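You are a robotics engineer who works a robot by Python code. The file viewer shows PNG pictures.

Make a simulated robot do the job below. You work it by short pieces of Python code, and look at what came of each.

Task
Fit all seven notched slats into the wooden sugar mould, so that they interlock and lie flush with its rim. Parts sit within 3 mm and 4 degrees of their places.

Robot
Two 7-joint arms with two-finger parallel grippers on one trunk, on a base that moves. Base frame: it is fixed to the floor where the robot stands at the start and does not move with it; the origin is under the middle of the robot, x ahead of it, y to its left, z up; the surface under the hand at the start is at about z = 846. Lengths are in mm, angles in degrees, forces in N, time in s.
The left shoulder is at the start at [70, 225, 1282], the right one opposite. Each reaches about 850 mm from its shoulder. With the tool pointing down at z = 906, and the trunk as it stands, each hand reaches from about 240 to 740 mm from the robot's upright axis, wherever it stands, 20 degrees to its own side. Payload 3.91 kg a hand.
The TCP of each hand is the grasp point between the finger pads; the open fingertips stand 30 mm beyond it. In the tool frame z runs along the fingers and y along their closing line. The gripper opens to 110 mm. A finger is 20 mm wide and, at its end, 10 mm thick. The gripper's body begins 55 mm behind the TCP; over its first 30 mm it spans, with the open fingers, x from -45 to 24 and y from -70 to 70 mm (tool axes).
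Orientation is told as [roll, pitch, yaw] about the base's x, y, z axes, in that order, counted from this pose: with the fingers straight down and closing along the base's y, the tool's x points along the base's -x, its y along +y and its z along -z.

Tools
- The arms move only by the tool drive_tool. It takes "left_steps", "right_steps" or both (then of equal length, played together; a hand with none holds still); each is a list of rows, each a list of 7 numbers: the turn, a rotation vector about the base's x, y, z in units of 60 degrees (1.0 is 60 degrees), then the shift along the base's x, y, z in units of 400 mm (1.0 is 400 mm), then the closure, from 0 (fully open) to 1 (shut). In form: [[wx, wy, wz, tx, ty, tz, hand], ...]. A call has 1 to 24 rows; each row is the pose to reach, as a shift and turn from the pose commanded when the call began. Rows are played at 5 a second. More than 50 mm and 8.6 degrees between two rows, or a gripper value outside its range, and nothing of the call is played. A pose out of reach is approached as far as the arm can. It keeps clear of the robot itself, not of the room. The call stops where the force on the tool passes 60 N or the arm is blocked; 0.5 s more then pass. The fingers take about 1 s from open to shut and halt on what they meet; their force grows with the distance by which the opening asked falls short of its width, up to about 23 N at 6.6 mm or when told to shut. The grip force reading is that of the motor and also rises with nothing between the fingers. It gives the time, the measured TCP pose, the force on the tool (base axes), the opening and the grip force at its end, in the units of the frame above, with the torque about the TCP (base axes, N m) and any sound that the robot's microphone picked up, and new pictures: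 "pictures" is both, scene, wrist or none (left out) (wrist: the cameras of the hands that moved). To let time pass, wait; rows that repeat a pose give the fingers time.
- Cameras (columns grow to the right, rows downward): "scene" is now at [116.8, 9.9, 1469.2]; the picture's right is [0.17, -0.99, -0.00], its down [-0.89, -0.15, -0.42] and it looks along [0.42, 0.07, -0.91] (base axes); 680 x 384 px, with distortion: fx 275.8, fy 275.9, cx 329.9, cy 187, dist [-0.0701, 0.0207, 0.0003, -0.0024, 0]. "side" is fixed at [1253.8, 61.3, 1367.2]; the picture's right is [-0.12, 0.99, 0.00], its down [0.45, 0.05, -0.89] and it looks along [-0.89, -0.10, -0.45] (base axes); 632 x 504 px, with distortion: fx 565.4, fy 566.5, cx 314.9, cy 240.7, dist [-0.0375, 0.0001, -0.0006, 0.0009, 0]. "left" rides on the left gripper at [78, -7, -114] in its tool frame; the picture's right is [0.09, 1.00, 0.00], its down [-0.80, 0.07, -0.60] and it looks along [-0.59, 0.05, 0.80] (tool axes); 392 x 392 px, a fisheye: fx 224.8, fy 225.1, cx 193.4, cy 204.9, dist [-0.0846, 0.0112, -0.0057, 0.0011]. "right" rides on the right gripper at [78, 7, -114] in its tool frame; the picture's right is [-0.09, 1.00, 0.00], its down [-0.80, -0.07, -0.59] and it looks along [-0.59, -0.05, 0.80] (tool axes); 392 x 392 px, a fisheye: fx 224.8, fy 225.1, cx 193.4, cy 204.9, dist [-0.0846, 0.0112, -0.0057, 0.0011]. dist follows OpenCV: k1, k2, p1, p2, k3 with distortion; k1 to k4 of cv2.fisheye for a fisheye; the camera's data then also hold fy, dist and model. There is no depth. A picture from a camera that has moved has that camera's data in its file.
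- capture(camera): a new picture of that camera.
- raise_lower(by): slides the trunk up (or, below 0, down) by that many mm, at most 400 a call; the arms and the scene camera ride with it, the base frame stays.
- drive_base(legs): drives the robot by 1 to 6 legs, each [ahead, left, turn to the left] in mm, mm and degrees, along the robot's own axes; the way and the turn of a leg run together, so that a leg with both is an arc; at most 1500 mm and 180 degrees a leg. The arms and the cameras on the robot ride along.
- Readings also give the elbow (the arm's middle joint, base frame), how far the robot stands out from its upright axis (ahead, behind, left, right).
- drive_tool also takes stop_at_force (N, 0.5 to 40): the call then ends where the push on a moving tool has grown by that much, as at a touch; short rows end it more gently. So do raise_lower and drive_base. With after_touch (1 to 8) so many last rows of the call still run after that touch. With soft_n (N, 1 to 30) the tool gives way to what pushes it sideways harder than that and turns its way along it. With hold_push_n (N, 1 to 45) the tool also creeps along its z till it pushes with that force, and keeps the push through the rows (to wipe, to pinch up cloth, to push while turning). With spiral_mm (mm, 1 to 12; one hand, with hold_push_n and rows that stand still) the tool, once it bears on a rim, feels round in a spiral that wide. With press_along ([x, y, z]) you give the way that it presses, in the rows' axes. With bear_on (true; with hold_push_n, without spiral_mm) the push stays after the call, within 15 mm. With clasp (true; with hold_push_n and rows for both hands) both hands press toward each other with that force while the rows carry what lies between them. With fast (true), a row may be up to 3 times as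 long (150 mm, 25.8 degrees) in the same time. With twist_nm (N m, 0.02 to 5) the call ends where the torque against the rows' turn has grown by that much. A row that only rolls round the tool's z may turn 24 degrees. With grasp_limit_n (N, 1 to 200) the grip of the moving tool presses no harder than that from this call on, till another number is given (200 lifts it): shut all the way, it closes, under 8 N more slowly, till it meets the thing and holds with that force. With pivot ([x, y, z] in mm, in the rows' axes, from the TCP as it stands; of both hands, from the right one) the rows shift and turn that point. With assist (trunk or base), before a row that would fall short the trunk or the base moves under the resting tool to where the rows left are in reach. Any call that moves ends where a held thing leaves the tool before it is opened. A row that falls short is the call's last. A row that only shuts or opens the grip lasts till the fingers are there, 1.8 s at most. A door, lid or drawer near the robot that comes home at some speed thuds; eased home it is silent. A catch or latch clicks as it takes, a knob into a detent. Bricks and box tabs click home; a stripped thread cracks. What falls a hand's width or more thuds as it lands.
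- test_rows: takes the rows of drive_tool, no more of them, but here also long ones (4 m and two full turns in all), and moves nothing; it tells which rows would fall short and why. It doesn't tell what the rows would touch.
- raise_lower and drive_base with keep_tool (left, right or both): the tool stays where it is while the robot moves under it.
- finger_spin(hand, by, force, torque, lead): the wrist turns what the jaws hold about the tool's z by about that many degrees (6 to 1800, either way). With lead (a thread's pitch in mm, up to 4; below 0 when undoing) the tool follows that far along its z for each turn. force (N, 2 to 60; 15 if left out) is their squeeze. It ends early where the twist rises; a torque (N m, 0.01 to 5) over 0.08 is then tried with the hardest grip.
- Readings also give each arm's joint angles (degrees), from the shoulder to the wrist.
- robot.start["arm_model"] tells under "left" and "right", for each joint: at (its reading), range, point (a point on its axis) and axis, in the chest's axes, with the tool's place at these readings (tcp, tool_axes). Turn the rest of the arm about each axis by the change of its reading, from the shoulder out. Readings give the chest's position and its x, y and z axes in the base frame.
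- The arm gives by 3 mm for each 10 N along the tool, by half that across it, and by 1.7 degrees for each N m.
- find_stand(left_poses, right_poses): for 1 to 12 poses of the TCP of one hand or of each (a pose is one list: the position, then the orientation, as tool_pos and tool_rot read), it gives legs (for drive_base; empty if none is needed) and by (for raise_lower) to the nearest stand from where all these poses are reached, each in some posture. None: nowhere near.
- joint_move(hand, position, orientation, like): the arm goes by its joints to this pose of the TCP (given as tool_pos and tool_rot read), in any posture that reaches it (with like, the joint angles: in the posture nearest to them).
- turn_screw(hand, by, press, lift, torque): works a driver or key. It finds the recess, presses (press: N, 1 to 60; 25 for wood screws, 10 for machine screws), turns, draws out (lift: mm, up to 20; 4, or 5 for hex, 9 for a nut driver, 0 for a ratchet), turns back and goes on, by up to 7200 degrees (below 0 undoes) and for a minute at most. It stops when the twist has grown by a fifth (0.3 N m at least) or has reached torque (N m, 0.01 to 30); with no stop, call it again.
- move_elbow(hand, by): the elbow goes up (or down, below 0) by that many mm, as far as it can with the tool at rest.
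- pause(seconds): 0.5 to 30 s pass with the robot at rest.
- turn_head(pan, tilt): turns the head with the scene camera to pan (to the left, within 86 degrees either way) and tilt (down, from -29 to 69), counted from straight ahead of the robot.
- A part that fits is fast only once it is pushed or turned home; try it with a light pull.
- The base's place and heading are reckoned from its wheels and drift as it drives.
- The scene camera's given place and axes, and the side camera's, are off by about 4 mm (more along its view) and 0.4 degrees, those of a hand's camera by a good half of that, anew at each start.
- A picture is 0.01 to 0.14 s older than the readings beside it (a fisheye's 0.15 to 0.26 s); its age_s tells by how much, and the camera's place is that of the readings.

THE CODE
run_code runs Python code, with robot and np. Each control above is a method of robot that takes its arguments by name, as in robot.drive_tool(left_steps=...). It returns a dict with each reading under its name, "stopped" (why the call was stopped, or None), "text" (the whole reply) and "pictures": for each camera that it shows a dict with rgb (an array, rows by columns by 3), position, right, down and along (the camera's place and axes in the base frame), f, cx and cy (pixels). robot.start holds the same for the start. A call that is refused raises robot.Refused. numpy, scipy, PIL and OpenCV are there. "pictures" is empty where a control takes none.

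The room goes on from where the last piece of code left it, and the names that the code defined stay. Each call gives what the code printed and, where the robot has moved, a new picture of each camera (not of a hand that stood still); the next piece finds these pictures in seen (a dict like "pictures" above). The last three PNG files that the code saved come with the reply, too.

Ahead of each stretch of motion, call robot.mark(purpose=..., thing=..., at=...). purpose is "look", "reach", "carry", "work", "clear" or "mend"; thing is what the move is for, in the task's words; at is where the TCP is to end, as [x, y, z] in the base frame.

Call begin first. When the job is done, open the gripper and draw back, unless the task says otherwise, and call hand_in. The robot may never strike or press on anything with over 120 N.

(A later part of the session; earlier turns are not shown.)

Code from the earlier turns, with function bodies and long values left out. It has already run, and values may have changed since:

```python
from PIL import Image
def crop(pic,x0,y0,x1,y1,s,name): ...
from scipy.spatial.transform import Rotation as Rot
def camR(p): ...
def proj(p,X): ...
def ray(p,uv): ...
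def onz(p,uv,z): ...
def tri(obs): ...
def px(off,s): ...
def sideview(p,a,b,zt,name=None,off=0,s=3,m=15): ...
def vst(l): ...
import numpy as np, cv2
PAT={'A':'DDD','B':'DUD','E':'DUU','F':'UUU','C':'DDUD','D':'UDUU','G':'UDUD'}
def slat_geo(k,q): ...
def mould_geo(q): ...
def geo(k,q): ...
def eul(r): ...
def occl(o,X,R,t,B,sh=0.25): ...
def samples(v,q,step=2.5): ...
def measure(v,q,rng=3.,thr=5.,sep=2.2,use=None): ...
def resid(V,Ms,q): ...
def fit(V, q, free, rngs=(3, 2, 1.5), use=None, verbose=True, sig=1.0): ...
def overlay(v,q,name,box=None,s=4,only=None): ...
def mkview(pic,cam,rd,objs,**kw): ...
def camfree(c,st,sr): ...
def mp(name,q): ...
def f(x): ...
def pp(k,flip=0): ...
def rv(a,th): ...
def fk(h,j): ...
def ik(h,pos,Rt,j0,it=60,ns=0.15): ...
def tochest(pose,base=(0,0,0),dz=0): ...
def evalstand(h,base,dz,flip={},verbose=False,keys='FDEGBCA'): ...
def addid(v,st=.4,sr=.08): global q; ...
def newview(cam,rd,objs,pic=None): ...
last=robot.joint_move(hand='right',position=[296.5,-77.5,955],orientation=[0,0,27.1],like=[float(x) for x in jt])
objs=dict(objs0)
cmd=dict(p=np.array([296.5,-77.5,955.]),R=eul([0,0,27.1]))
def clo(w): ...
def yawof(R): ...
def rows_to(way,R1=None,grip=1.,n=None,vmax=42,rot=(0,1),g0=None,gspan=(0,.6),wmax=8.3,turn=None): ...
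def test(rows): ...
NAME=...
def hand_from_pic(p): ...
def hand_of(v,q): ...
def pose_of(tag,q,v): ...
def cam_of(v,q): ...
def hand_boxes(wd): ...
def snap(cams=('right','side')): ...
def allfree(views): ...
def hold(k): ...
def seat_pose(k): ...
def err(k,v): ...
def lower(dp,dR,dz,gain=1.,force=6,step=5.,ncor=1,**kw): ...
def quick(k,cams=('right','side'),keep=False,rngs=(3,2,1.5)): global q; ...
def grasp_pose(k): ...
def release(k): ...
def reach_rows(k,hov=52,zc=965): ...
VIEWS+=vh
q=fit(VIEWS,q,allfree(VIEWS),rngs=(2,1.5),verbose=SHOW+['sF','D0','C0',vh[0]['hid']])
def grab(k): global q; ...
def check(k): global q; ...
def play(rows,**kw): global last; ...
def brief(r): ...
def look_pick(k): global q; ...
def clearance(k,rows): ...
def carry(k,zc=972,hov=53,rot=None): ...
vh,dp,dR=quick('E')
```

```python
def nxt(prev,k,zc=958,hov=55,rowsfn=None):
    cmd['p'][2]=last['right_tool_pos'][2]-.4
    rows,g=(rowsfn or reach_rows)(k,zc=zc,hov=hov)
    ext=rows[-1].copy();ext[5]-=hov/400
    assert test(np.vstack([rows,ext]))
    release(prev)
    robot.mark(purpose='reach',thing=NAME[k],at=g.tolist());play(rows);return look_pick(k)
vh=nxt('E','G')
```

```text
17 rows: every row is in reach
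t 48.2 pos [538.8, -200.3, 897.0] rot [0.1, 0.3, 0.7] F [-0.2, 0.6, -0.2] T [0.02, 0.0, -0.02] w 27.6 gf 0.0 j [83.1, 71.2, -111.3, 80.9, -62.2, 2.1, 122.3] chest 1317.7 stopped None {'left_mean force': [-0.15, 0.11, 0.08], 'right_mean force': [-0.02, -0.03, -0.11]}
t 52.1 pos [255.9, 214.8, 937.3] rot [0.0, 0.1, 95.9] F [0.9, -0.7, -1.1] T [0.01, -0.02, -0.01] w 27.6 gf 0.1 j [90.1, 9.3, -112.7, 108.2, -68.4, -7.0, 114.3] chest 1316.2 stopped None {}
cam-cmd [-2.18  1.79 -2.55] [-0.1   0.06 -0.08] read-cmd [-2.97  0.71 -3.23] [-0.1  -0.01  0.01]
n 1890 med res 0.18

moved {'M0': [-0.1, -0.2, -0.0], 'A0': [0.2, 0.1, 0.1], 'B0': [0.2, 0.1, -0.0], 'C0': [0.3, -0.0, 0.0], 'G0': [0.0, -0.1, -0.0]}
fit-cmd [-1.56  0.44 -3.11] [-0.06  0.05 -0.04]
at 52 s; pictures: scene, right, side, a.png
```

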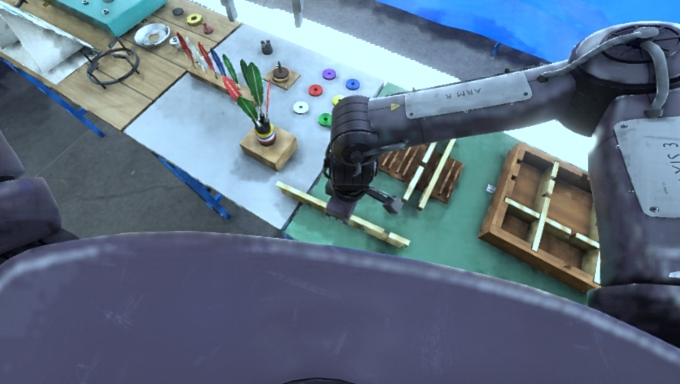

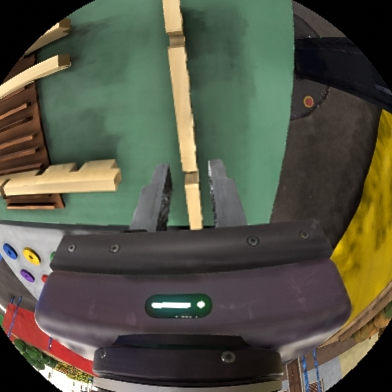

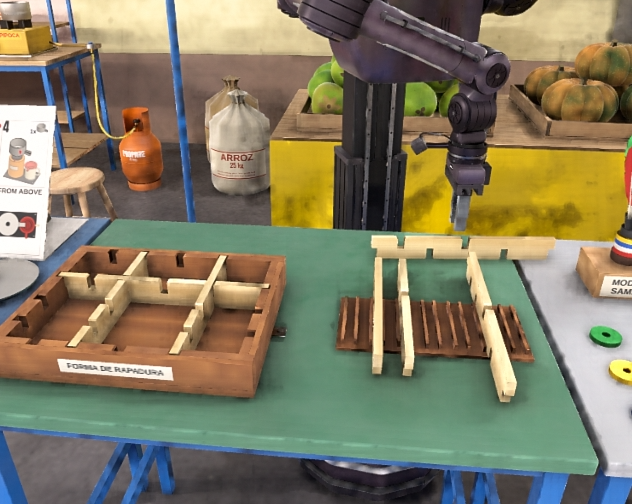

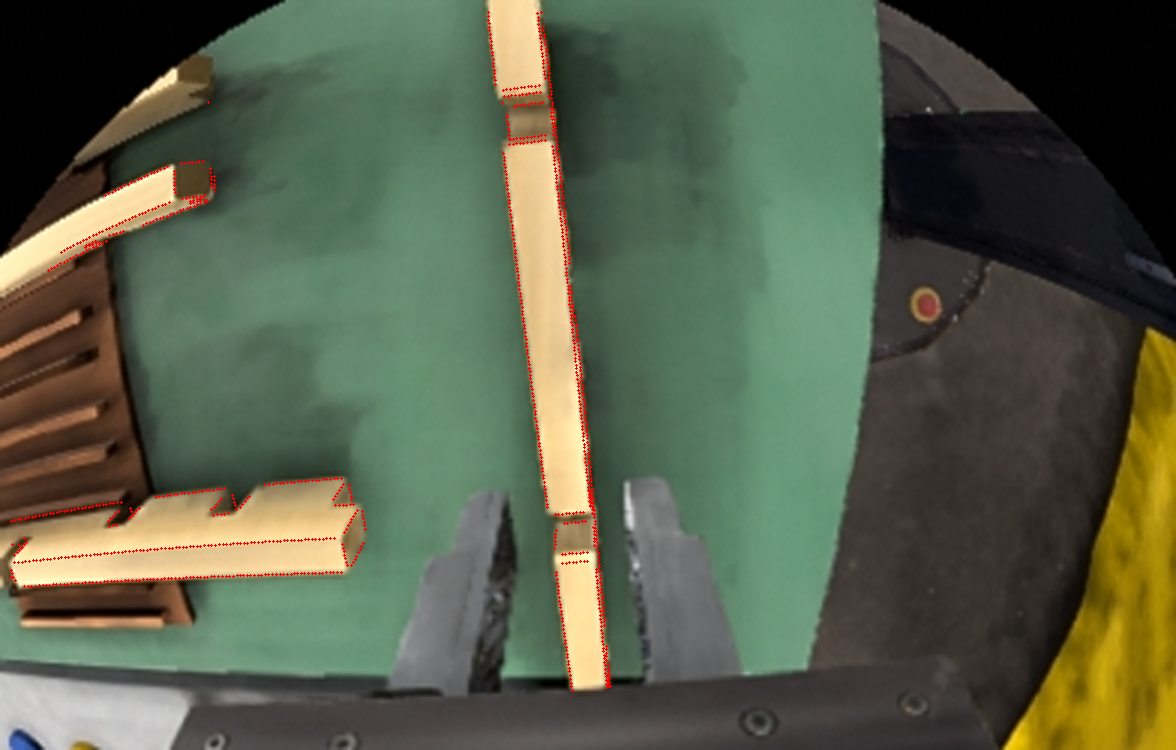

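```python
cmd['p'][2]-=2.5
def nxt(prev,k,zc=958,hov=55,rowsfn=None):
    rows,g=(rowsfn or reach_rows)(k,zc=zc,hov=hov)
    ext=rows[-1].copy();ext[5]-=hov/400
    assert test(np.vstack([rows,ext]))
    release(prev)
    robot.mark(purpose='reach',thing=NAME[k],at=g.tolist());play(rows);return look_pick(k)
VIEWS.append(vh[0])
grab('G')
assert 10<last['right_width']<13
vh,dp,dR=carry('G',zc=972)
```

```text
t 54.6 pos [259.7, 213.1, 886.0] rot [0.1, 0.1, 95.9] F [-0.8, 0.8, 0.5] T [0.0, 0.0, 0.0] w 11.8 gf 23.1 j [84.4, 8.2, -117.0, 102.5, -63.9, -11.4, 109.7] chest 1316.2 stopped None {}
cam-cmd [ 0.19 -0.9   0.52] [-0.19  0.02 -0.  ] read-cmd [ 0.83 -0.99  0.47] [-0.11  0.09  0.01]
n 19138 med res 0.16
hG.x=16.46(0.30)  hG.y=0.14(0.13)  hG.z=-3.26(0.39)  hG.a=-0.03(0.07)  hG.r=-0.00(0.19)  hG.p=-0.10(0.27)
[-0.21 -0.33  0.74]
clearance {'M': 9.6, 'A': 36.6, 'B': 36.7, 'C': 36.8, 'D': 30.4, 'E': 9.5, 'F': 8.8}
21 rows: every row is in reach
t 59.8 pos [624.7, -293.2, 953.4] rot [0.1, 0.3, 91.0] F [0.3, -0.2, -0.9] T [-0.02, 0.01, 0.04] w 11.8 gf 23.1 j [93.7, 60.9, -124.6, 49.4, -66.1, 20.9, 14.1] chest 1316.2 stopped None {}
cam-cmd [-3.05  0.5   2.67] [-0.19  0.04  0.14] read-cmd [-2.12  1.39  2.47] [-0.2   0.09  0.07]
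n 2181 med res 0.18
v25.tx=0.61(0.18)  v25.ty=2.23(0.14)  v25.tz=-0.97(0.19)  v25.rx=0.10(0.09)  v25.ry=-0.00(0.09)  v25.rz=-0.11(0.04)
in-hand change {'x': -0.42, 'y': 0.06, 'z': 0.28, 'p': 0.1, 'a': 0.01}
n 21359 med res 0.16
right.tx=2.99(0.14)  right.ty=-1.00(0.27)  right.tz=-2.92(0.28)  right.rx=0.34(0.05)  right.ry=-0.08(0.04)  right.rz=-0.11(0.03)  M0.x=545.40(0.24)  M0.y=-279.65(0.24)  M0.z=894.70(0.32)  M0.a=0.88(0.04)  sF.x=0.09(0.19)  sF.y=0.33(0.21)  sF.z=0.30(0.17)  sF.a=0.12(0.05)  sD.x=-0.54(0.18)  sD.y=-0.17(0.20)  sD.z=0.07(0.15)  sD.a=0.05(0.05)  sE.x=-0.15(0.53)  sE.y=-0.29(0.27)  sE.z=0.25(0.37)  sE.a=0.03(0.12)  hG.x=16.45(0.25)  hG.y=0.12(0.12)  hG.z=-3.28(0.31)  hG.a=-0.05(0.06)  hG.r=-0.05(0.18)  hG.p=-0.02(0.10)  v25.tx=0.45(0.28)  v25.ty=1.41(0.28)  v25.tz=-0.64(0.23)  v25.rx=0.06(0.07)  v25.ry=-0.03(0.06)  v25.rz=-0.08(0.05)
hand fit [ 624.68 -292.23  952.86] fit-cmd [-2.14  2.35  1.93] [-0.13  0.04  0.02] 
need shift [  2.14  -2.62 -54.88] turn [ 0.22  0.01 -0.03]
at 60 s; pictures: scene, right, side, a.png, b.png
```

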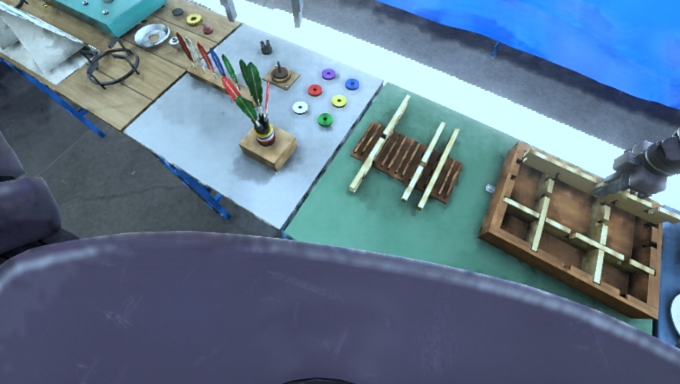

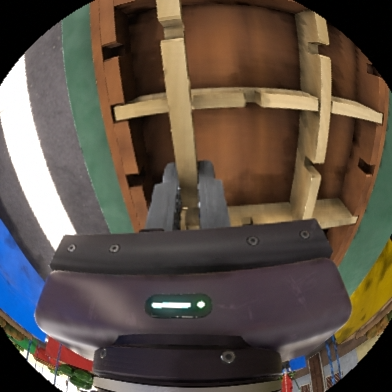

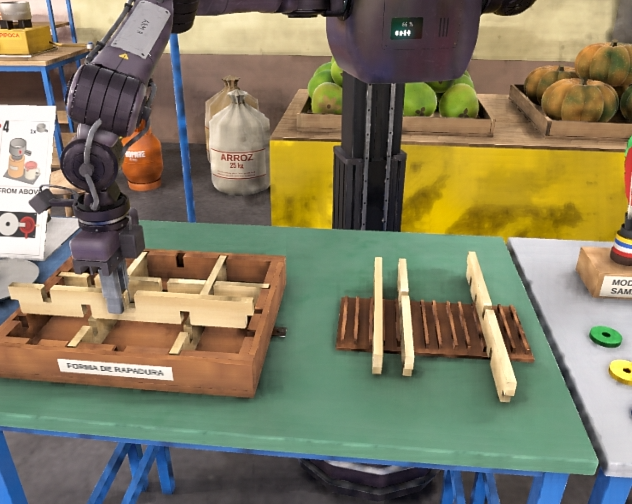

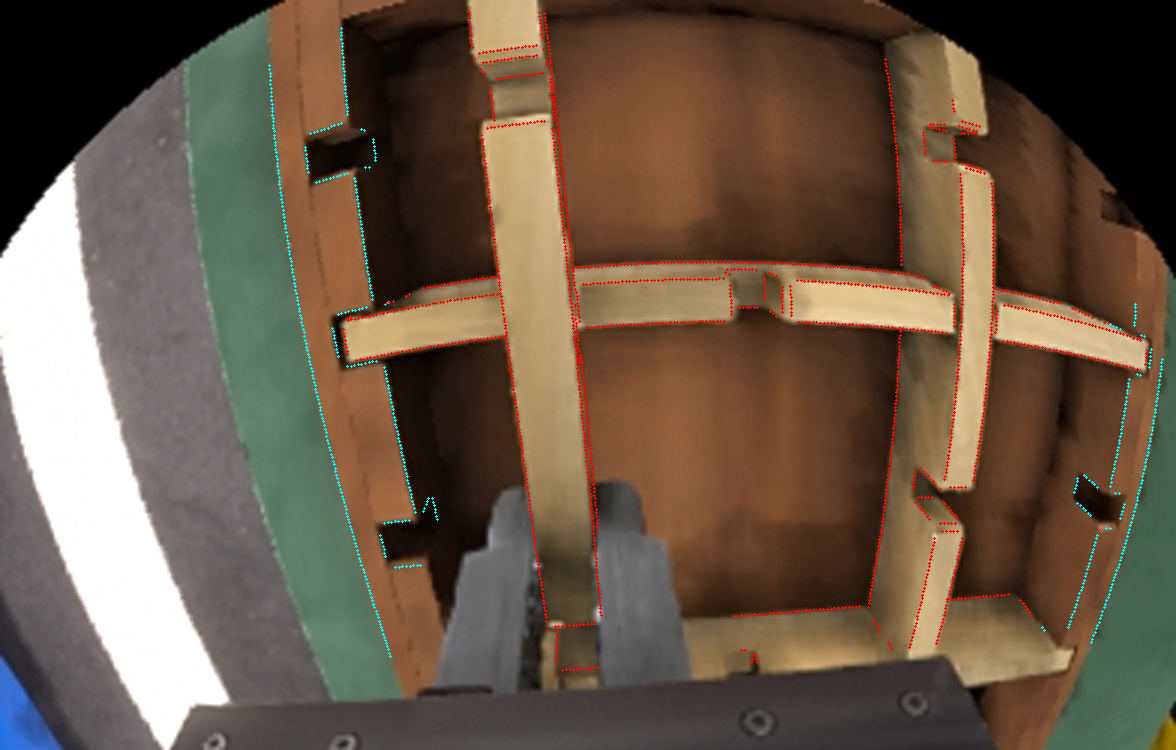

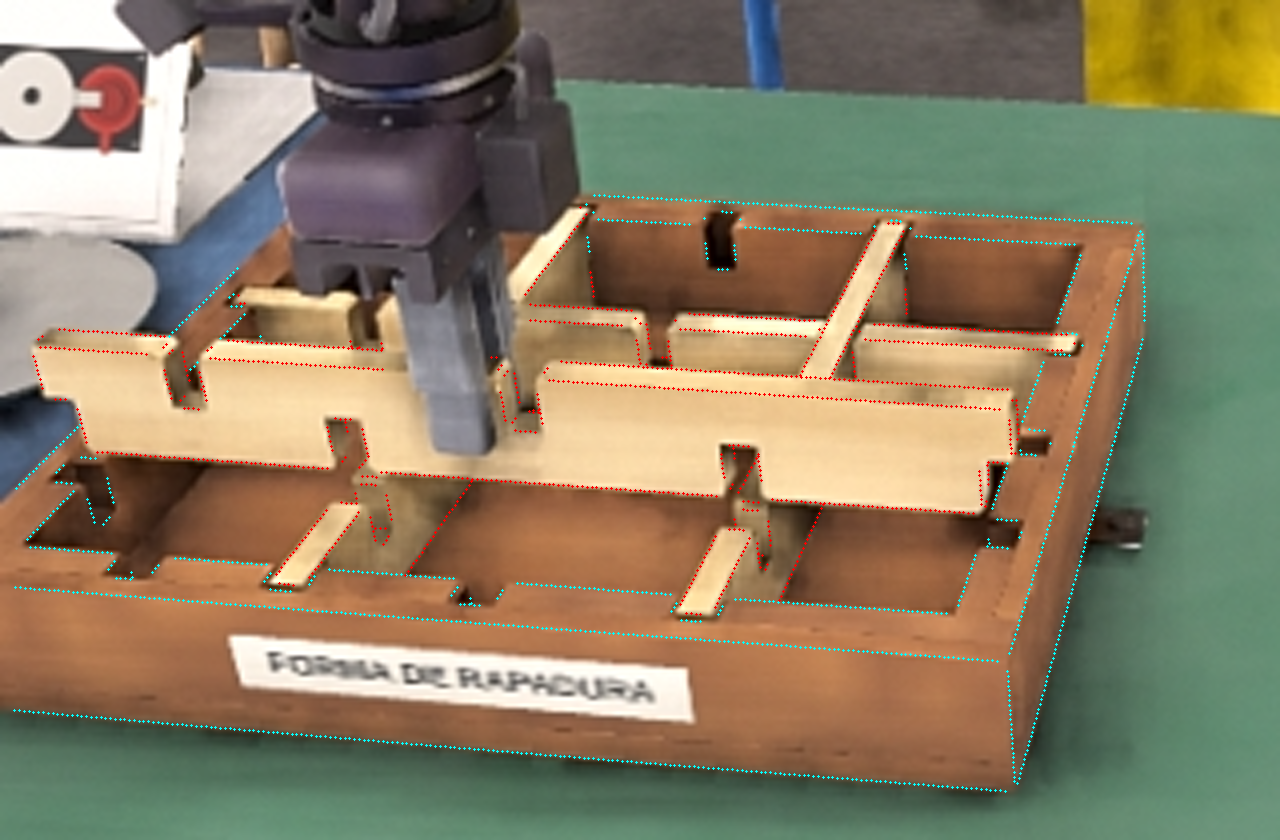

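```python
lower([.5/.5,-1.6/.5],dR,dp[2]+28,gain=.5)
vh,dp,dR=quick('G')
```

```text
t 61.4 pos [628.5, -296.4, 926.2] rot [0.1, 0.2, 90.8] F [-0.7, 0.9, -0.7] T [-0.01, 0.01, -0.14] w 11.8 gf 22.8 j [88.0, 57.9, -124.2, 44.2, -62.3, 23.8, 14.4] chest 1316.2 stopped None {}
cam-cmd [-0.01  0.61  1.34] [-0.29  0.16  0.08] read-cmd [ 1.18 -0.21  2.15] [-0.2   0.09 -0.12]
in-hand change {'x': np.float64(-0.49), 'y': np.float64(-0.23), 'z': np.float64(-2.06), 'p': np.float64(0.01), 'a': np.float64(-0.02)}
hand fit [ 628.04 -294.99  927.29] fit-cmd [0.72 1.2  3.24] [-0.41  0.45 -0.06] 
need shift [ -1.22   0.14 -29.31] turn [ 0.39 -0.41  0.07]
at 61 s; pictures: scene, right, side
```

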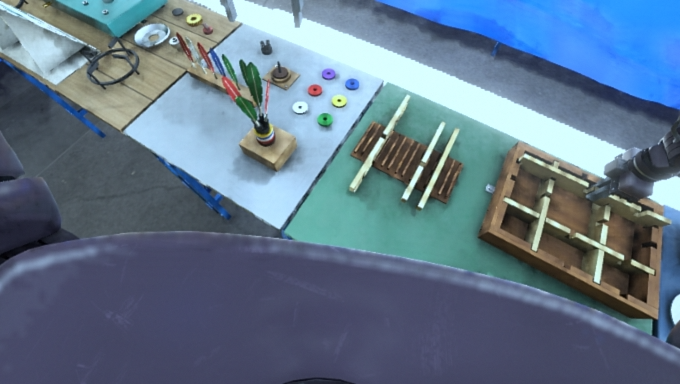

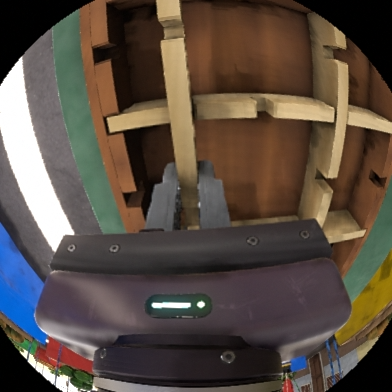

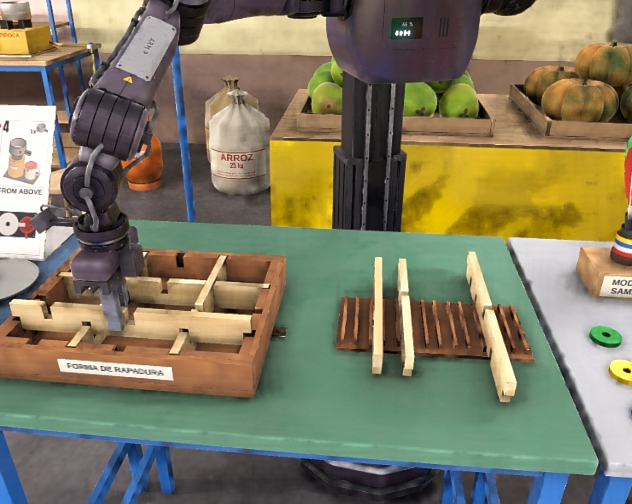

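```python
h='hG'
qq=fit(vh,q,{**camfree(vh[0]['hid'],1.5,.15),h+'.x':(None,2),h+'.z':(None,3),h+'.p':(None,2),h+'.a':(None,.5),h+'.y':(None,.5),**{'s'+k+'.'+a:(0,2) for k in 'FDE' for a in 'xyz'}},rngs=(4,3,2,1.5))
overlay(vh[0],q,'a.png',s=3.5);overlay(vh[1],q,'b.png',(0,230,300,410),5)
Image.fromarray(cv2.resize(np.hstack([VIEWS[-2]['pic']['rgb'][:240,130:250],vh[0]['pic']['rgb'][:240,130:250]]),None,fx=4,fy=4,interpolation=cv2.INTER_CUBIC)).save('c.png')
```

```text
n 2147 med res 0.16
v26.tx=-0.24(0.18)  v26.ty=0.53(0.19)  v26.tz=2.19(0.23)  v26.rx=0.03(0.09)  v26.ry=0.11(0.09)  v26.rz=-0.02(0.04)  hG.x=16.08(0.19)  hG.z=-5.16(0.35)  hG.p=0.01(0.13)  hG.a=-0.07(0.10)  hG.y=-0.09(0.15)  sF.x=0.20(0.23)  sF.y=0.00(0.18)  sF.z=0.32(0.34)  sD.x=-0.35(0.38)  sD.y=0.07(0.33)  sD.z=0.07(0.33)  sE.x=-0.29(1.65)  sE.y=-0.30(0.65)  sE.z=0.39(1.24)
at 61 s; pictures: a.png, b.png, c.png
```

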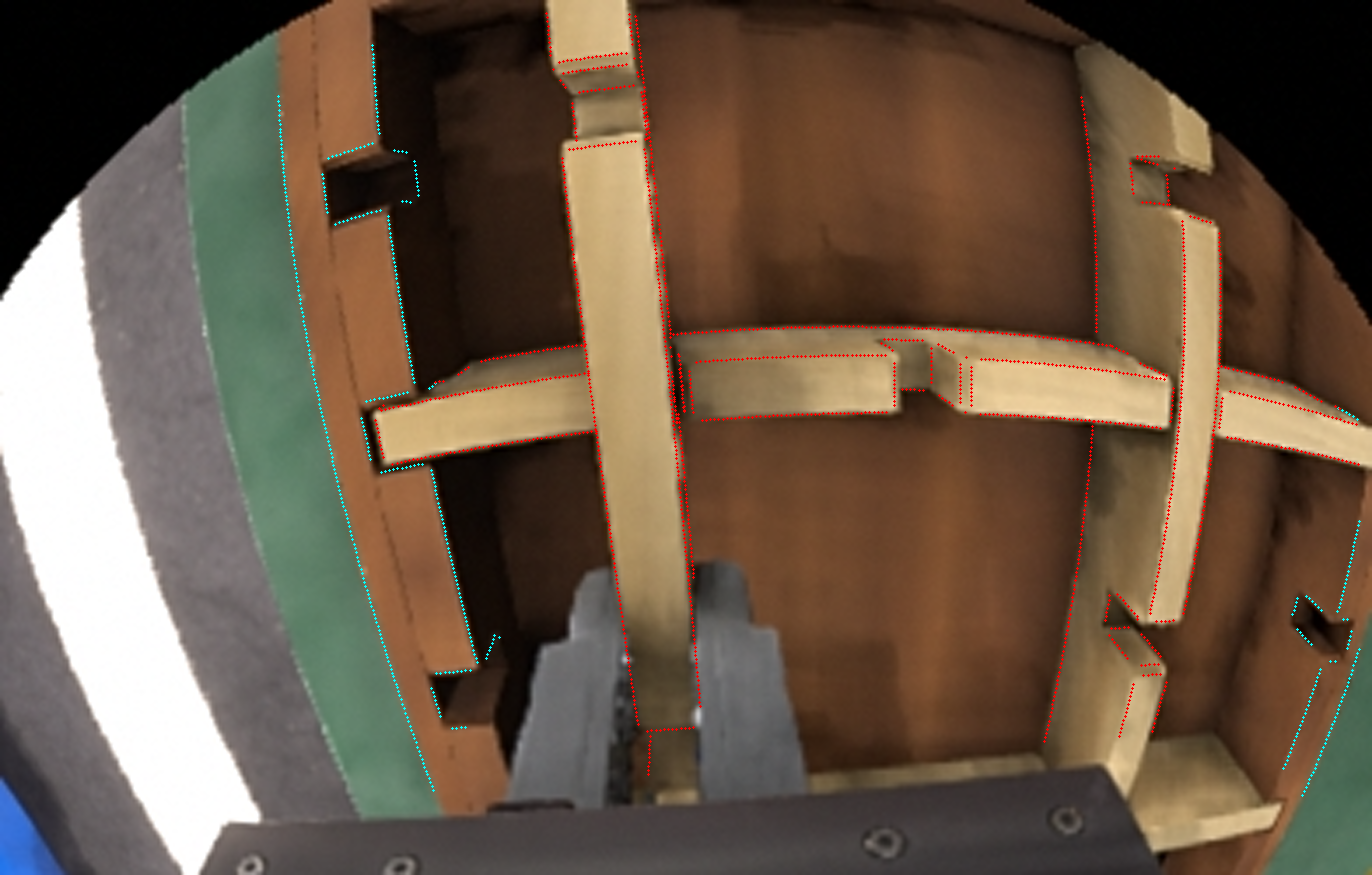

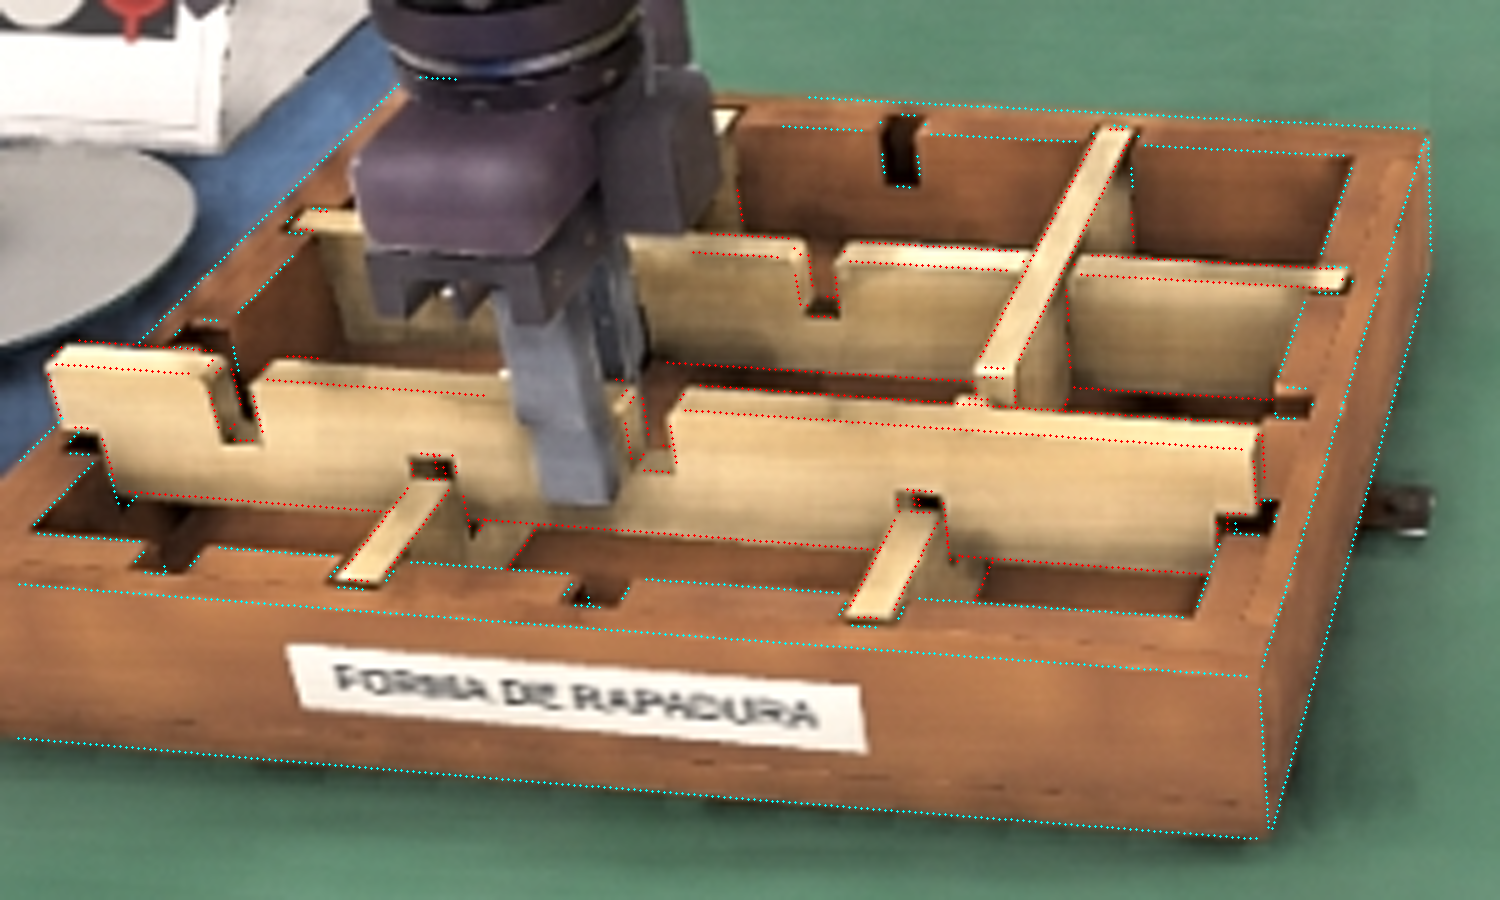

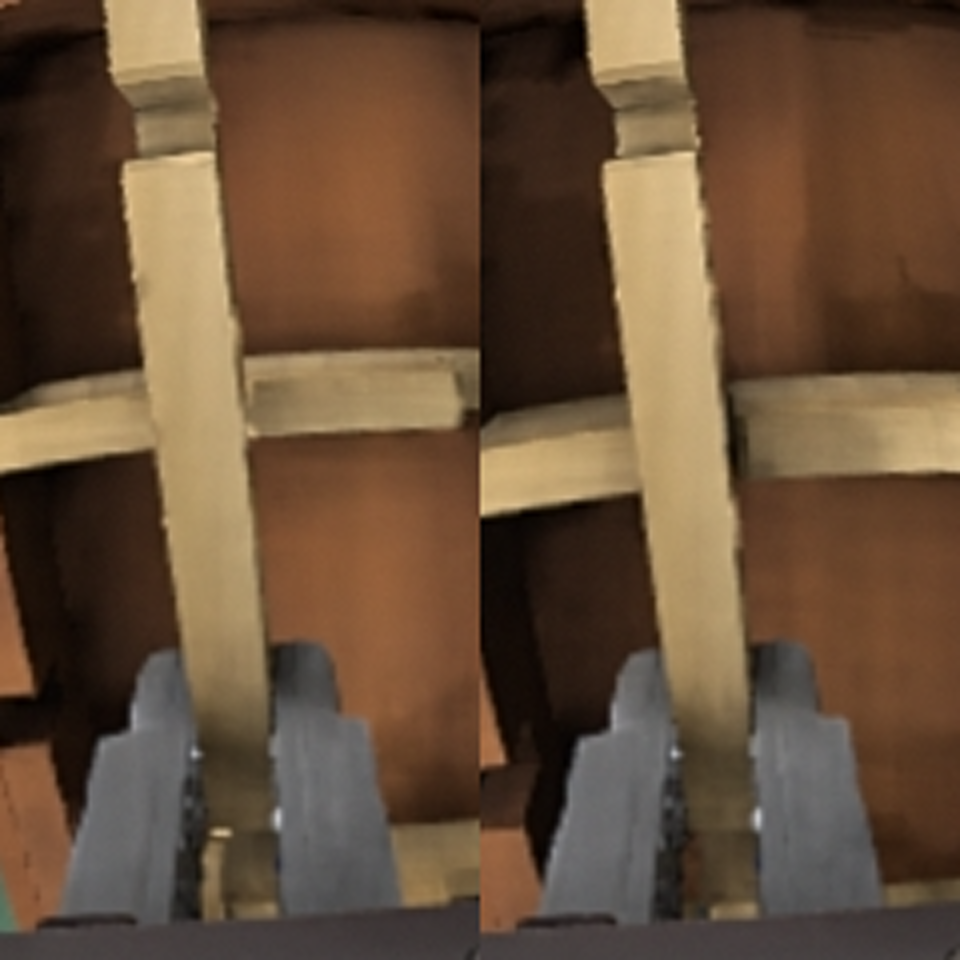

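```python
lower([-.8,.3],Rot.from_rotvec([.08,-.1,.03],degrees=True).as_matrix(),dp[2]-2,gain=1,force=8,step=3.5)
vh,dp,dR=quick('G')
crop(vh[1]['pic'],0,200,300,410,3,'b.png');
```

```text
t 63.8 pos [627.7, -295.2, 899.1] rot [0.0, -0.3, 90.9] F [-1.6, 1.0, 0.9] T [-0.03, 0.03, 0.01] w 11.8 gf 22.9 j [82.4, 55.3, -123.4, 39.6, -58.7, 26.6, 14.7] chest 1316.9 stopped stopped in row 9 (right hand): the force on the tool changed by as much as was asked; the commanded pose now lies on the row's line, as far along as the tool got {}
cam-cmd [ 0.14  1.03 -0.27] [0.24 0.29 0.05] read-cmd [1.18 0.69 0.01] [ 0.22  0.1  -0.05]
in-hand change {'x': np.float64(0.21), 'y': np.float64(-0.13), 'z': np.float64(-0.63), 'p': np.float64(0.46), 'a': np.float64(-0.07)}
hand fit [ 627.14 -294.94  898.46] fit-cmd [ 0.61  0.95 -0.63] [0.11 0.27 0.02] 
need shift [-0.32  0.09 -0.47] turn [-0.21 -0.13 -0.05]
at 64 s; pictures: scene, right, side, b.png
```

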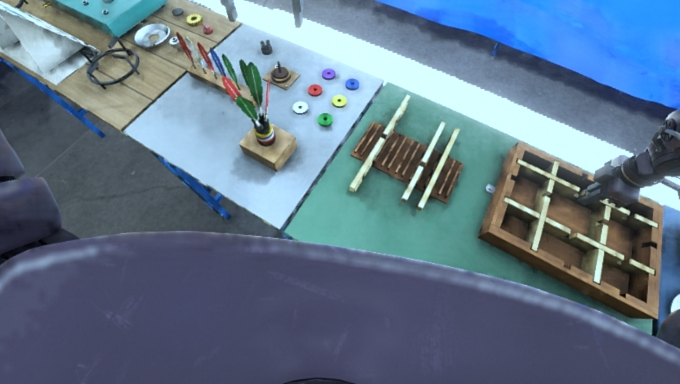

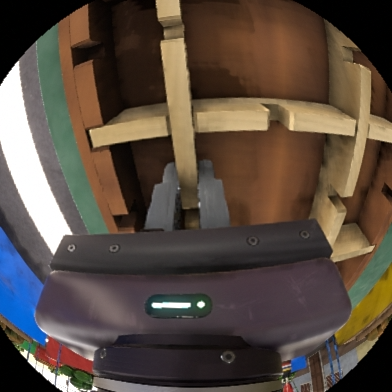

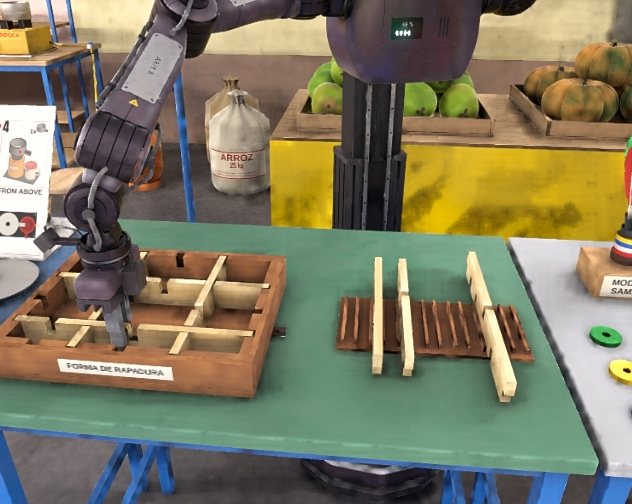

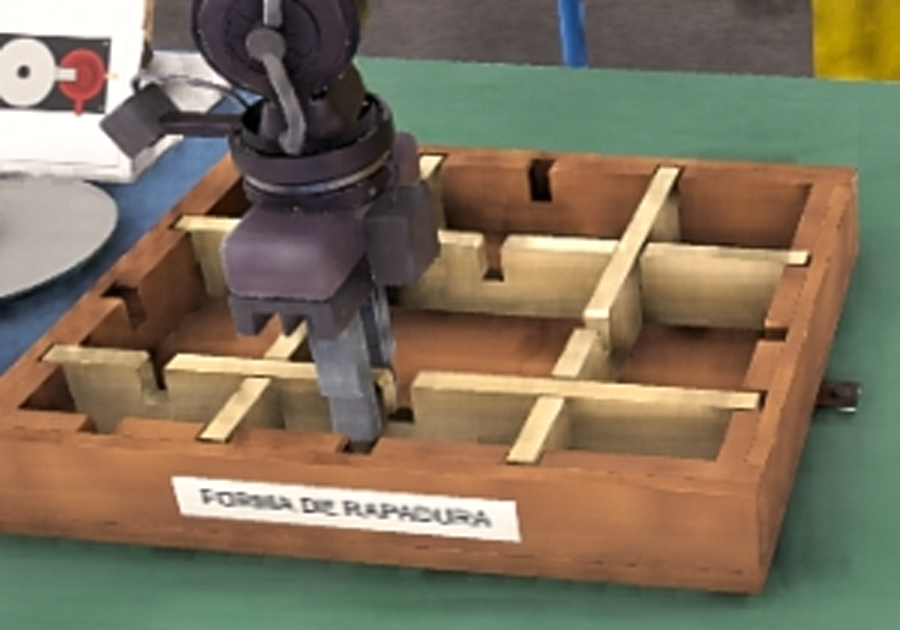

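```python
vh=nxt('G','B',zc=962,hov=52)
```

```text
16 rows: every row is in reach
t 64.6 pos [625.5, -295.7, 897.8] rot [-0.2, 0.0, 90.9] F [0.9, -0.2, 0.4] T [0.01, -0.04, 0.0] w 27.6 gf 0.1 j [82.8, 56.0, -123.0, 41.1, -58.6, 25.2, 15.1] chest 1317.3 stopped None {'left_mean force': [-0.15, -0.09, 0.2], 'right_mean force': [-0.48, 0.31, 0.82]}
t 68.7 pos [507.2, 113.1, 943.7] rot [0.1, -0.1, -179.1] F [0.0, -0.1, -0.6] T [0.01, -0.04, 0.03] w 27.6 gf 0.0 j [96.2, 30.1, -120.6, 83.9, -63.1, 7.9, -14.2] chest 1316.3 stopped None {}
cam-cmd [-0.11  0.89 -0.37] [-0.12  0.01  0.11] read-cmd [-1.69  0.42  0.13] [-0.1   0.1  -0.01]
n 2158 med res 0.18

moved {'M0': [0.1, -0.1, -0.0], 'A0': [0.1, -0.0, -0.0], 'B0': [0.1, 0.1, -0.0], 'C0': [-0.2, -0.0, 0.0]}
fit-cmd [-1.86  1.96  0.14] [-0.15  0.06  0.13]
at 69 s; pictures: scene, right, side, a.png
```

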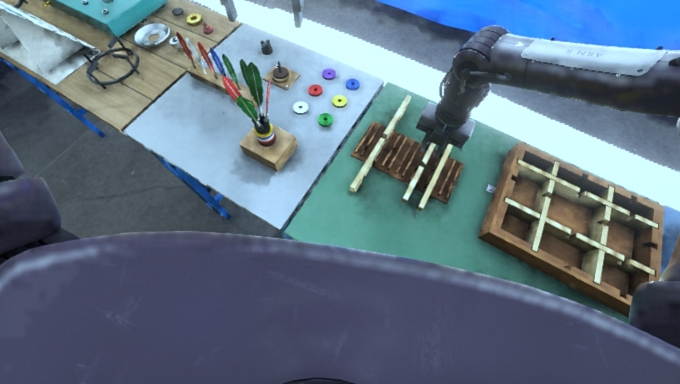

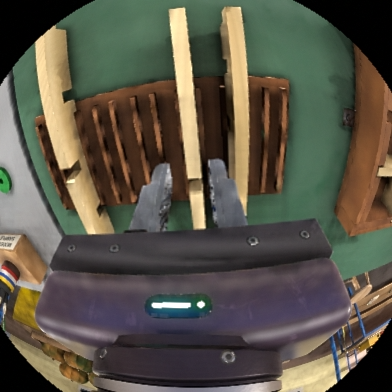

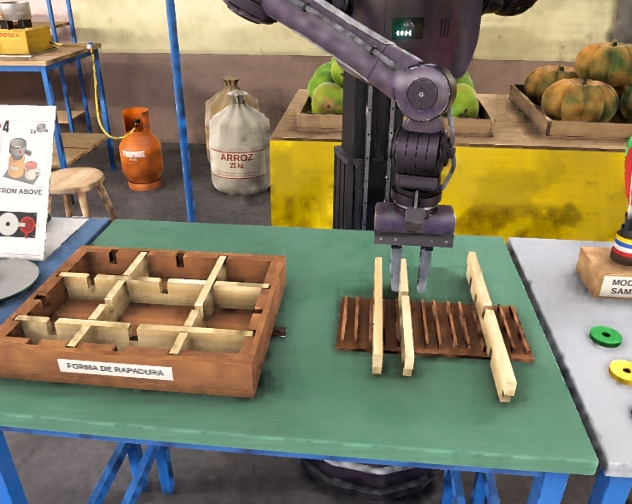

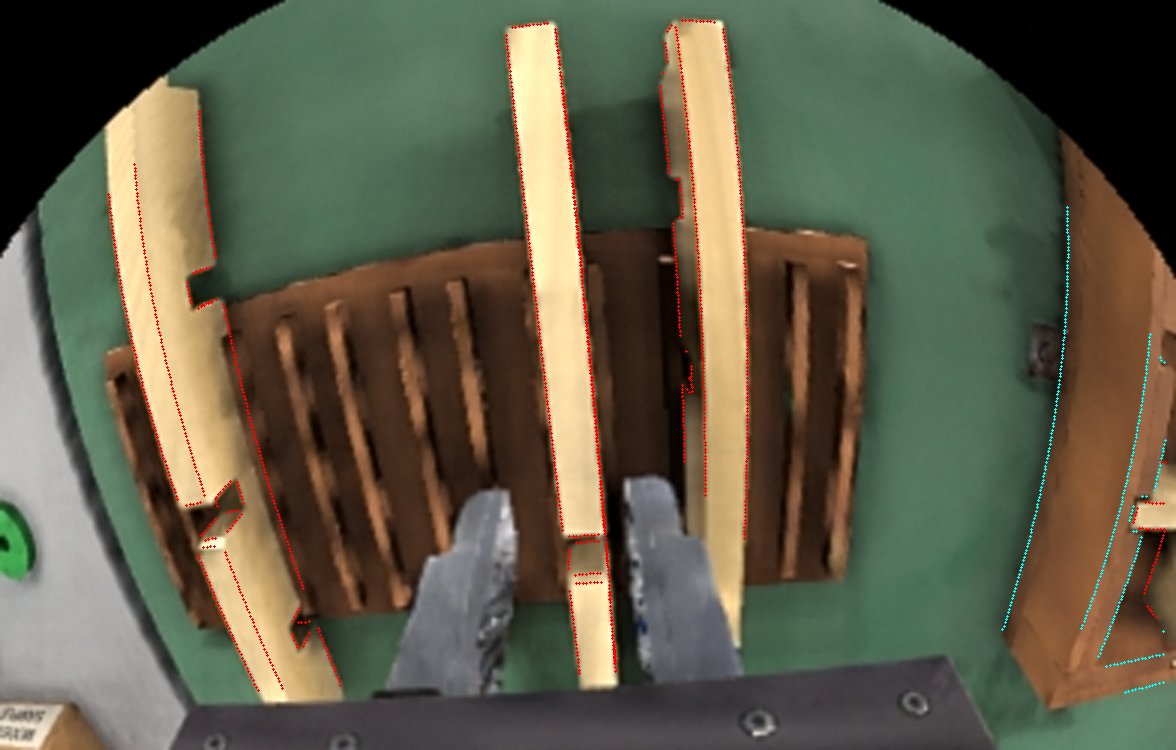

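```python
VIEWS.extend(vh)
cmd['p']+=[-.3,.5,0]
grab('B')
assert 10<last['right_width']<13
k='B';Rs,ts=seat_pose(k);p0=cmd['p'].copy();Rc0=cmd['R'].copy()
lift=np.array([[0,0,0,0,0,z/400,1] for z in(14,46,64)])
cmd['p']=p0+[0,0,64]
d=ts-p0;d[2]=0;d/=np.linalg.norm(d)
rows=rows_to([np.r_[p0[:2],974]+d*15,np.r_[p0[:2],974]+d*100,np.r_[ts[:2],974]-d*70,np.r_[ts[:2],974],ts+[0,0,54]],None,1.,n=24)
inc=np.array([4.5]+[8.3]*20+[6.5,3,0]);u=np.cumsum(inc)/inc.sum()
dyaw=(yawof(Rs)-yawof(Rc0))%360-360;print(dyaw)
tilt=Rot.from_matrix(Rs@(eul([0,0,dyaw])@Rc0).T).as_rotvec(degrees=True);print('tilt left over',tilt)
for i in range(24):
    w=Rot.from_matrix(Rot.from_rotvec(tilt*u[i],degrees=True).as_matrix()@eul([0,0,dyaw*u[i]])).as_rotvec(degrees=True)
    if w[2]>0: w=w*(1-360/np.linalg.norm(w))
    rows[i,:3]=w/60
cl=clearance(k,rows);cmd['p']=p0
full=rows.copy();full[:,5]+=64/400;ext=full[-1].copy();ext[5]-=54/400
if cl>6 and test(np.vstack([lift,full,ext])):
    robot.mark(purpose='carry',thing=NAME[k],at=ts.tolist());play(lift);play(rows);vh,dp,dR=check(k)
```

```text
t 70.6 pos [509.2, 111.7, 891.3] rot [0.1, -0.2, -179.0] F [1.2, -0.1, -0.8] T [0.0, -0.02, -0.03] w 11.7 gf 23.0 j [89.9, 27.8, -122.0, 78.1, -58.4, 6.0, -16.3] chest 1316.3 stopped None {}
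cam-cmd [ 1.75 -0.79  0.18] [-0.17 -0.03  0.18] read-cmd [ 0.31 -0.98 -0.27] [-0.1   0.2   0.09]
n 24103 med res 0.16
hB.x=4.95(0.52)  hB.y=-0.52(0.12)  hB.z=-2.78(0.43)  hB.a=0.08(0.07)  hB.r=-0.04(0.18)  hB.p=-0.01(0.28)
[ 1.27 -1.12  0.5 ]
-180.12836216259575
tilt left over [ 0.04  0.01 -0.  ]
clearance {'M': 10.5, 'A': 28.7, 'C': 109.3, 'D': 10.4, 'E': 32.9, 'F': 31.4, 'G': 10.2}
28 rows: every row is in reach
t 71.7 pos [510.0, 114.7, 955.8] rot [0.1, -0.2, -179.1] F [0.8, 0.8, -0.4] T [-0.02, -0.03, -0.04] w 11.7 gf 23.6 j [97.1, 30.2, -120.2, 83.9, -64.1, 8.7, -14.4] chest 1318.7 stopped None {}
t 77.4 pos [541.7, -398.8, 952.7] rot [-0.1, 0.0, 0.9] F [-0.1, -0.1, -0.8] T [-0.01, 0.0, 0.05] w 11.7 gf 23.2 j [89.9, 82.1, -112.4, 58.9, -70.2, 11.2, 90.4] chest 1315.3 stopped None {}
cam-cmd [-0.47  1.17  2.  ] [-0.08 -0.04  0.3 ] read-cmd [-0.53  0.8   1.36] [-0.14 -0.01  0.12]
n 2404 med res 0.18
v30.tx=-0.25(0.14)  v30.ty=-1.36(0.12)  v30.tz=-0.73(0.17)  v30.rx=-0.17(0.07)  v30.ry=-0.14(0.10)  v30.rz=-0.12(0.04)
in-hand change {'x': 0.93, 'y': 0.65, 'z': -1.13, 'p': 0.22, 'a': -0.16}
n 26460 med res 0.16
right.tx=3.03(0.12)  right.ty=-0.95(0.23)  right.tz=-2.87(0.24)  right.rx=0.36(0.04)  right.ry=-0.07(0.03)  right.rz=-0.13(0.03)  M0.x=545.38(0.21)  M0.y=-279.38(0.21)  M0.z=894.80(0.29)  M0.a=0.85(0.03)  sF.x=0.12(0.16)  sF.y=0.13(0.18)  sF.z=0.26(0.14)  sF.a=0.09(0.04)  sD.x=-0.52(0.15)  sD.y=-0.15(0.16)  sD.z=0.11(0.12)  sD.a=0.10(0.04)  sE.x=-0.25(0.38)  sE.y=-0.27(0.21)  sE.z=0.48(0.22)  sE.a=0.04(0.08)  sG.x=0.15(0.27)  sG.y=-0.83(0.29)  sG.z=0.03(0.20)  sG.a=-0.02(0.08)  hB.x=5.56(0.34)  hB.y=-0.37(0.12)  hB.z=-3.35(0.33)  hB.a=0.13(0.07)  hB.r=0.04(0.16)  hB.p=0.16(0.20)  v30.tx=-0.00(0.25)  v30.ty=-1.03(0.26)  v30.tz=-0.79(0.24)  v30.rx=-0.07(0.06)  v30.ry=-0.01(0.07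)  v30.rz=-0.05(0.04)
hand fit [ 541.73 -399.64  952.23] fit-cmd [-0.5  -0.04  0.88] [-0.18 -0.04  0.16] 
need shift [ -0.12   0.21 -54.1 ] turn [ 0.1  -0.13 -0.22]
at 77 s; pictures: scene, right, side, a.png, b.png
```

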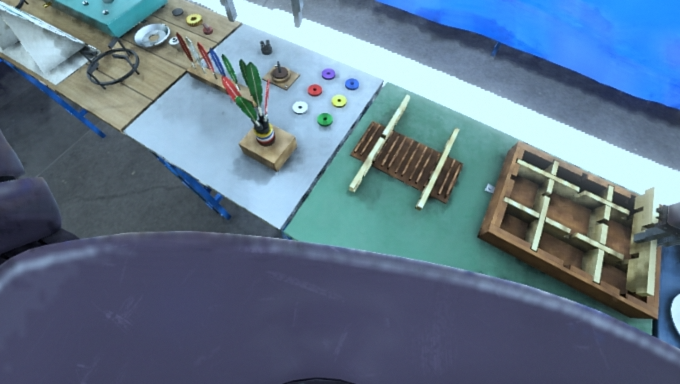

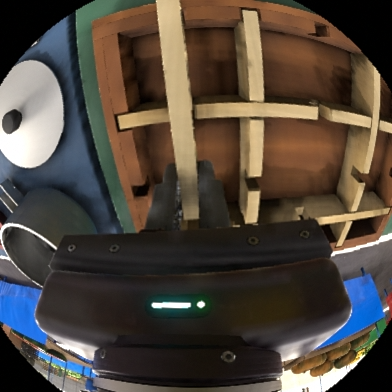

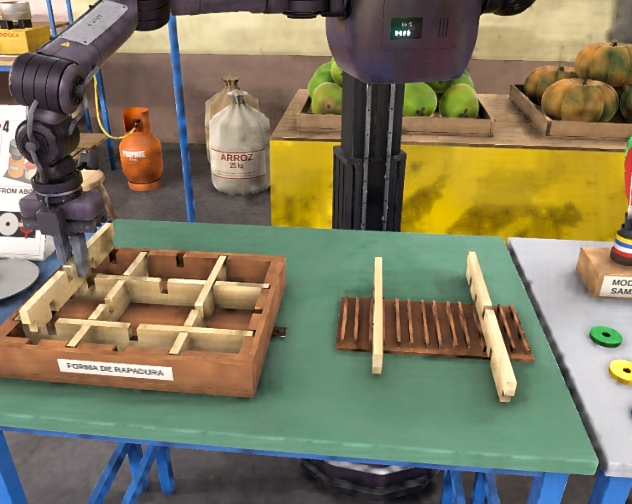

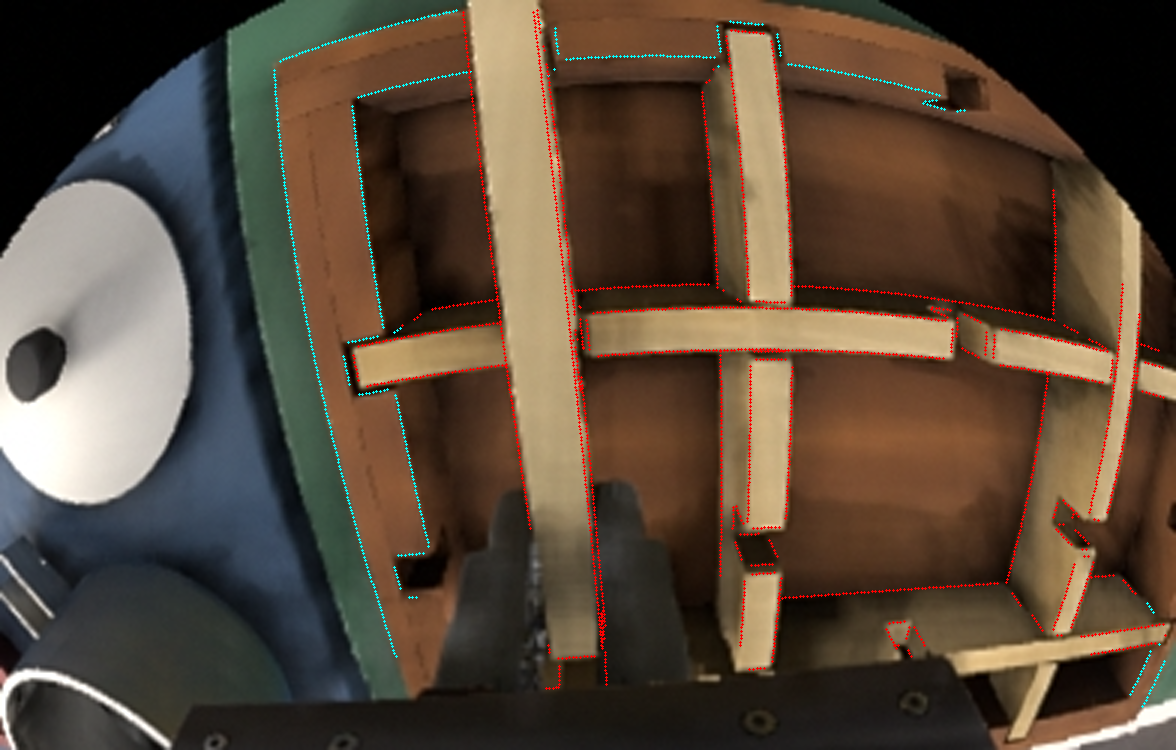

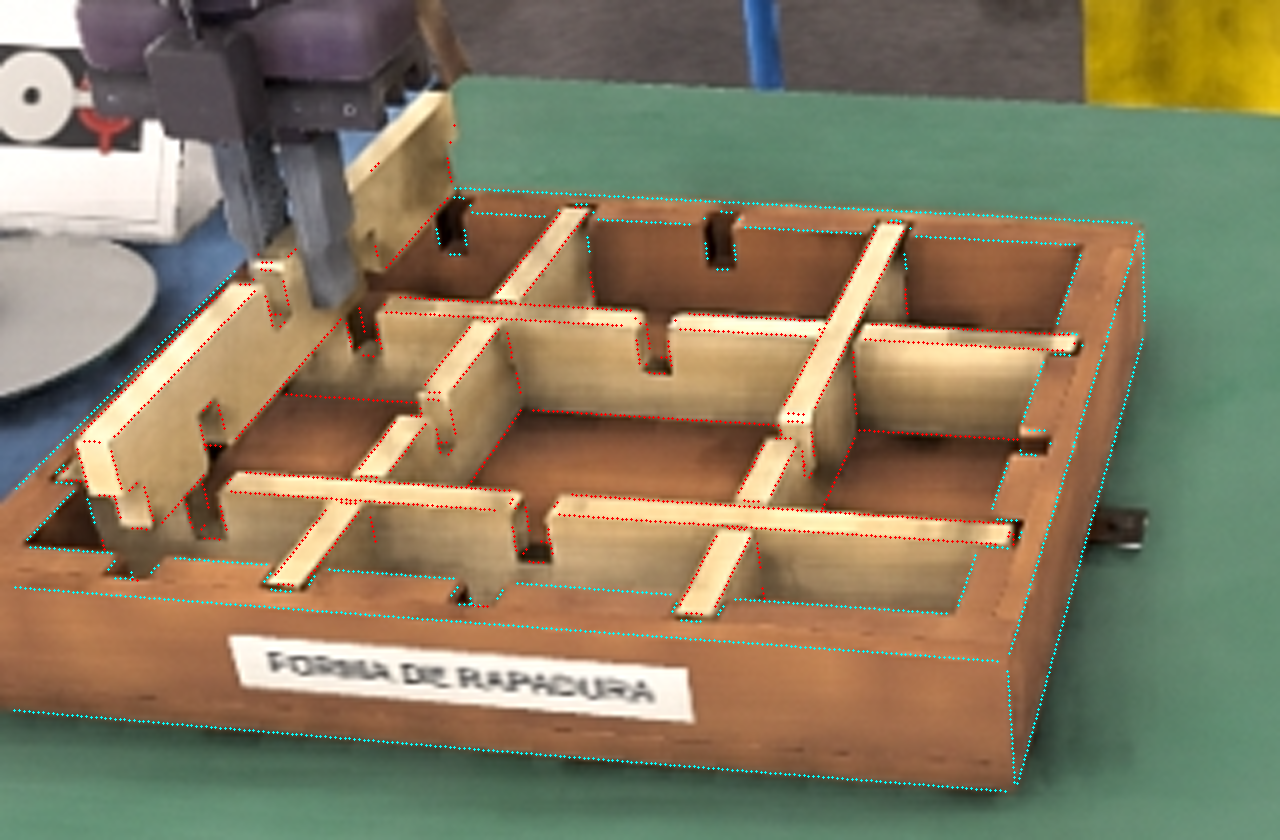

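```python
q['hB.y']=0.05;q['hB.a']=-0.02
lower([-.6,-.9],Rot.from_rotvec([.03,-.05,0],degrees=True).as_matrix(),dp[2]+27,gain=1)
vh,dp,dR=quick('B')
```

```text
t 79.1 pos [543.1, -400.3, 923.9] rot [-0.1, 0.0, 0.9] F [0.4, -0.3, -1.1] T [0.0, -0.02, 0.0] w 11.7 gf 22.8 j [88.6, 79.4, -118.9, 57.0, -63.5, 15.5, 93.1] chest 1317.2 stopped None {}
cam-cmd [0.13 0.54 1.11] [-0.16  0.01  0.12] read-cmd [ 1.47  0.2  -0.34] [-0.17  0.04  0.12]
in-hand change {'x': np.float64(0.77), 'y': np.float64(-0.16), 'z': np.float64(-0.54), 'p': np.float64(-0.07), 'a': np.float64(-0.17)}
hand fit [ 541.54 -399.39  925.59] fit-cmd [-0.09  1.11  1.34] [-0.14  0.02  0.14] 
need shift [  0.07  -0.48 -27.46] turn [ 0.03 -0.14 -0.05]
at 79 s; pictures: scene, right, side
```

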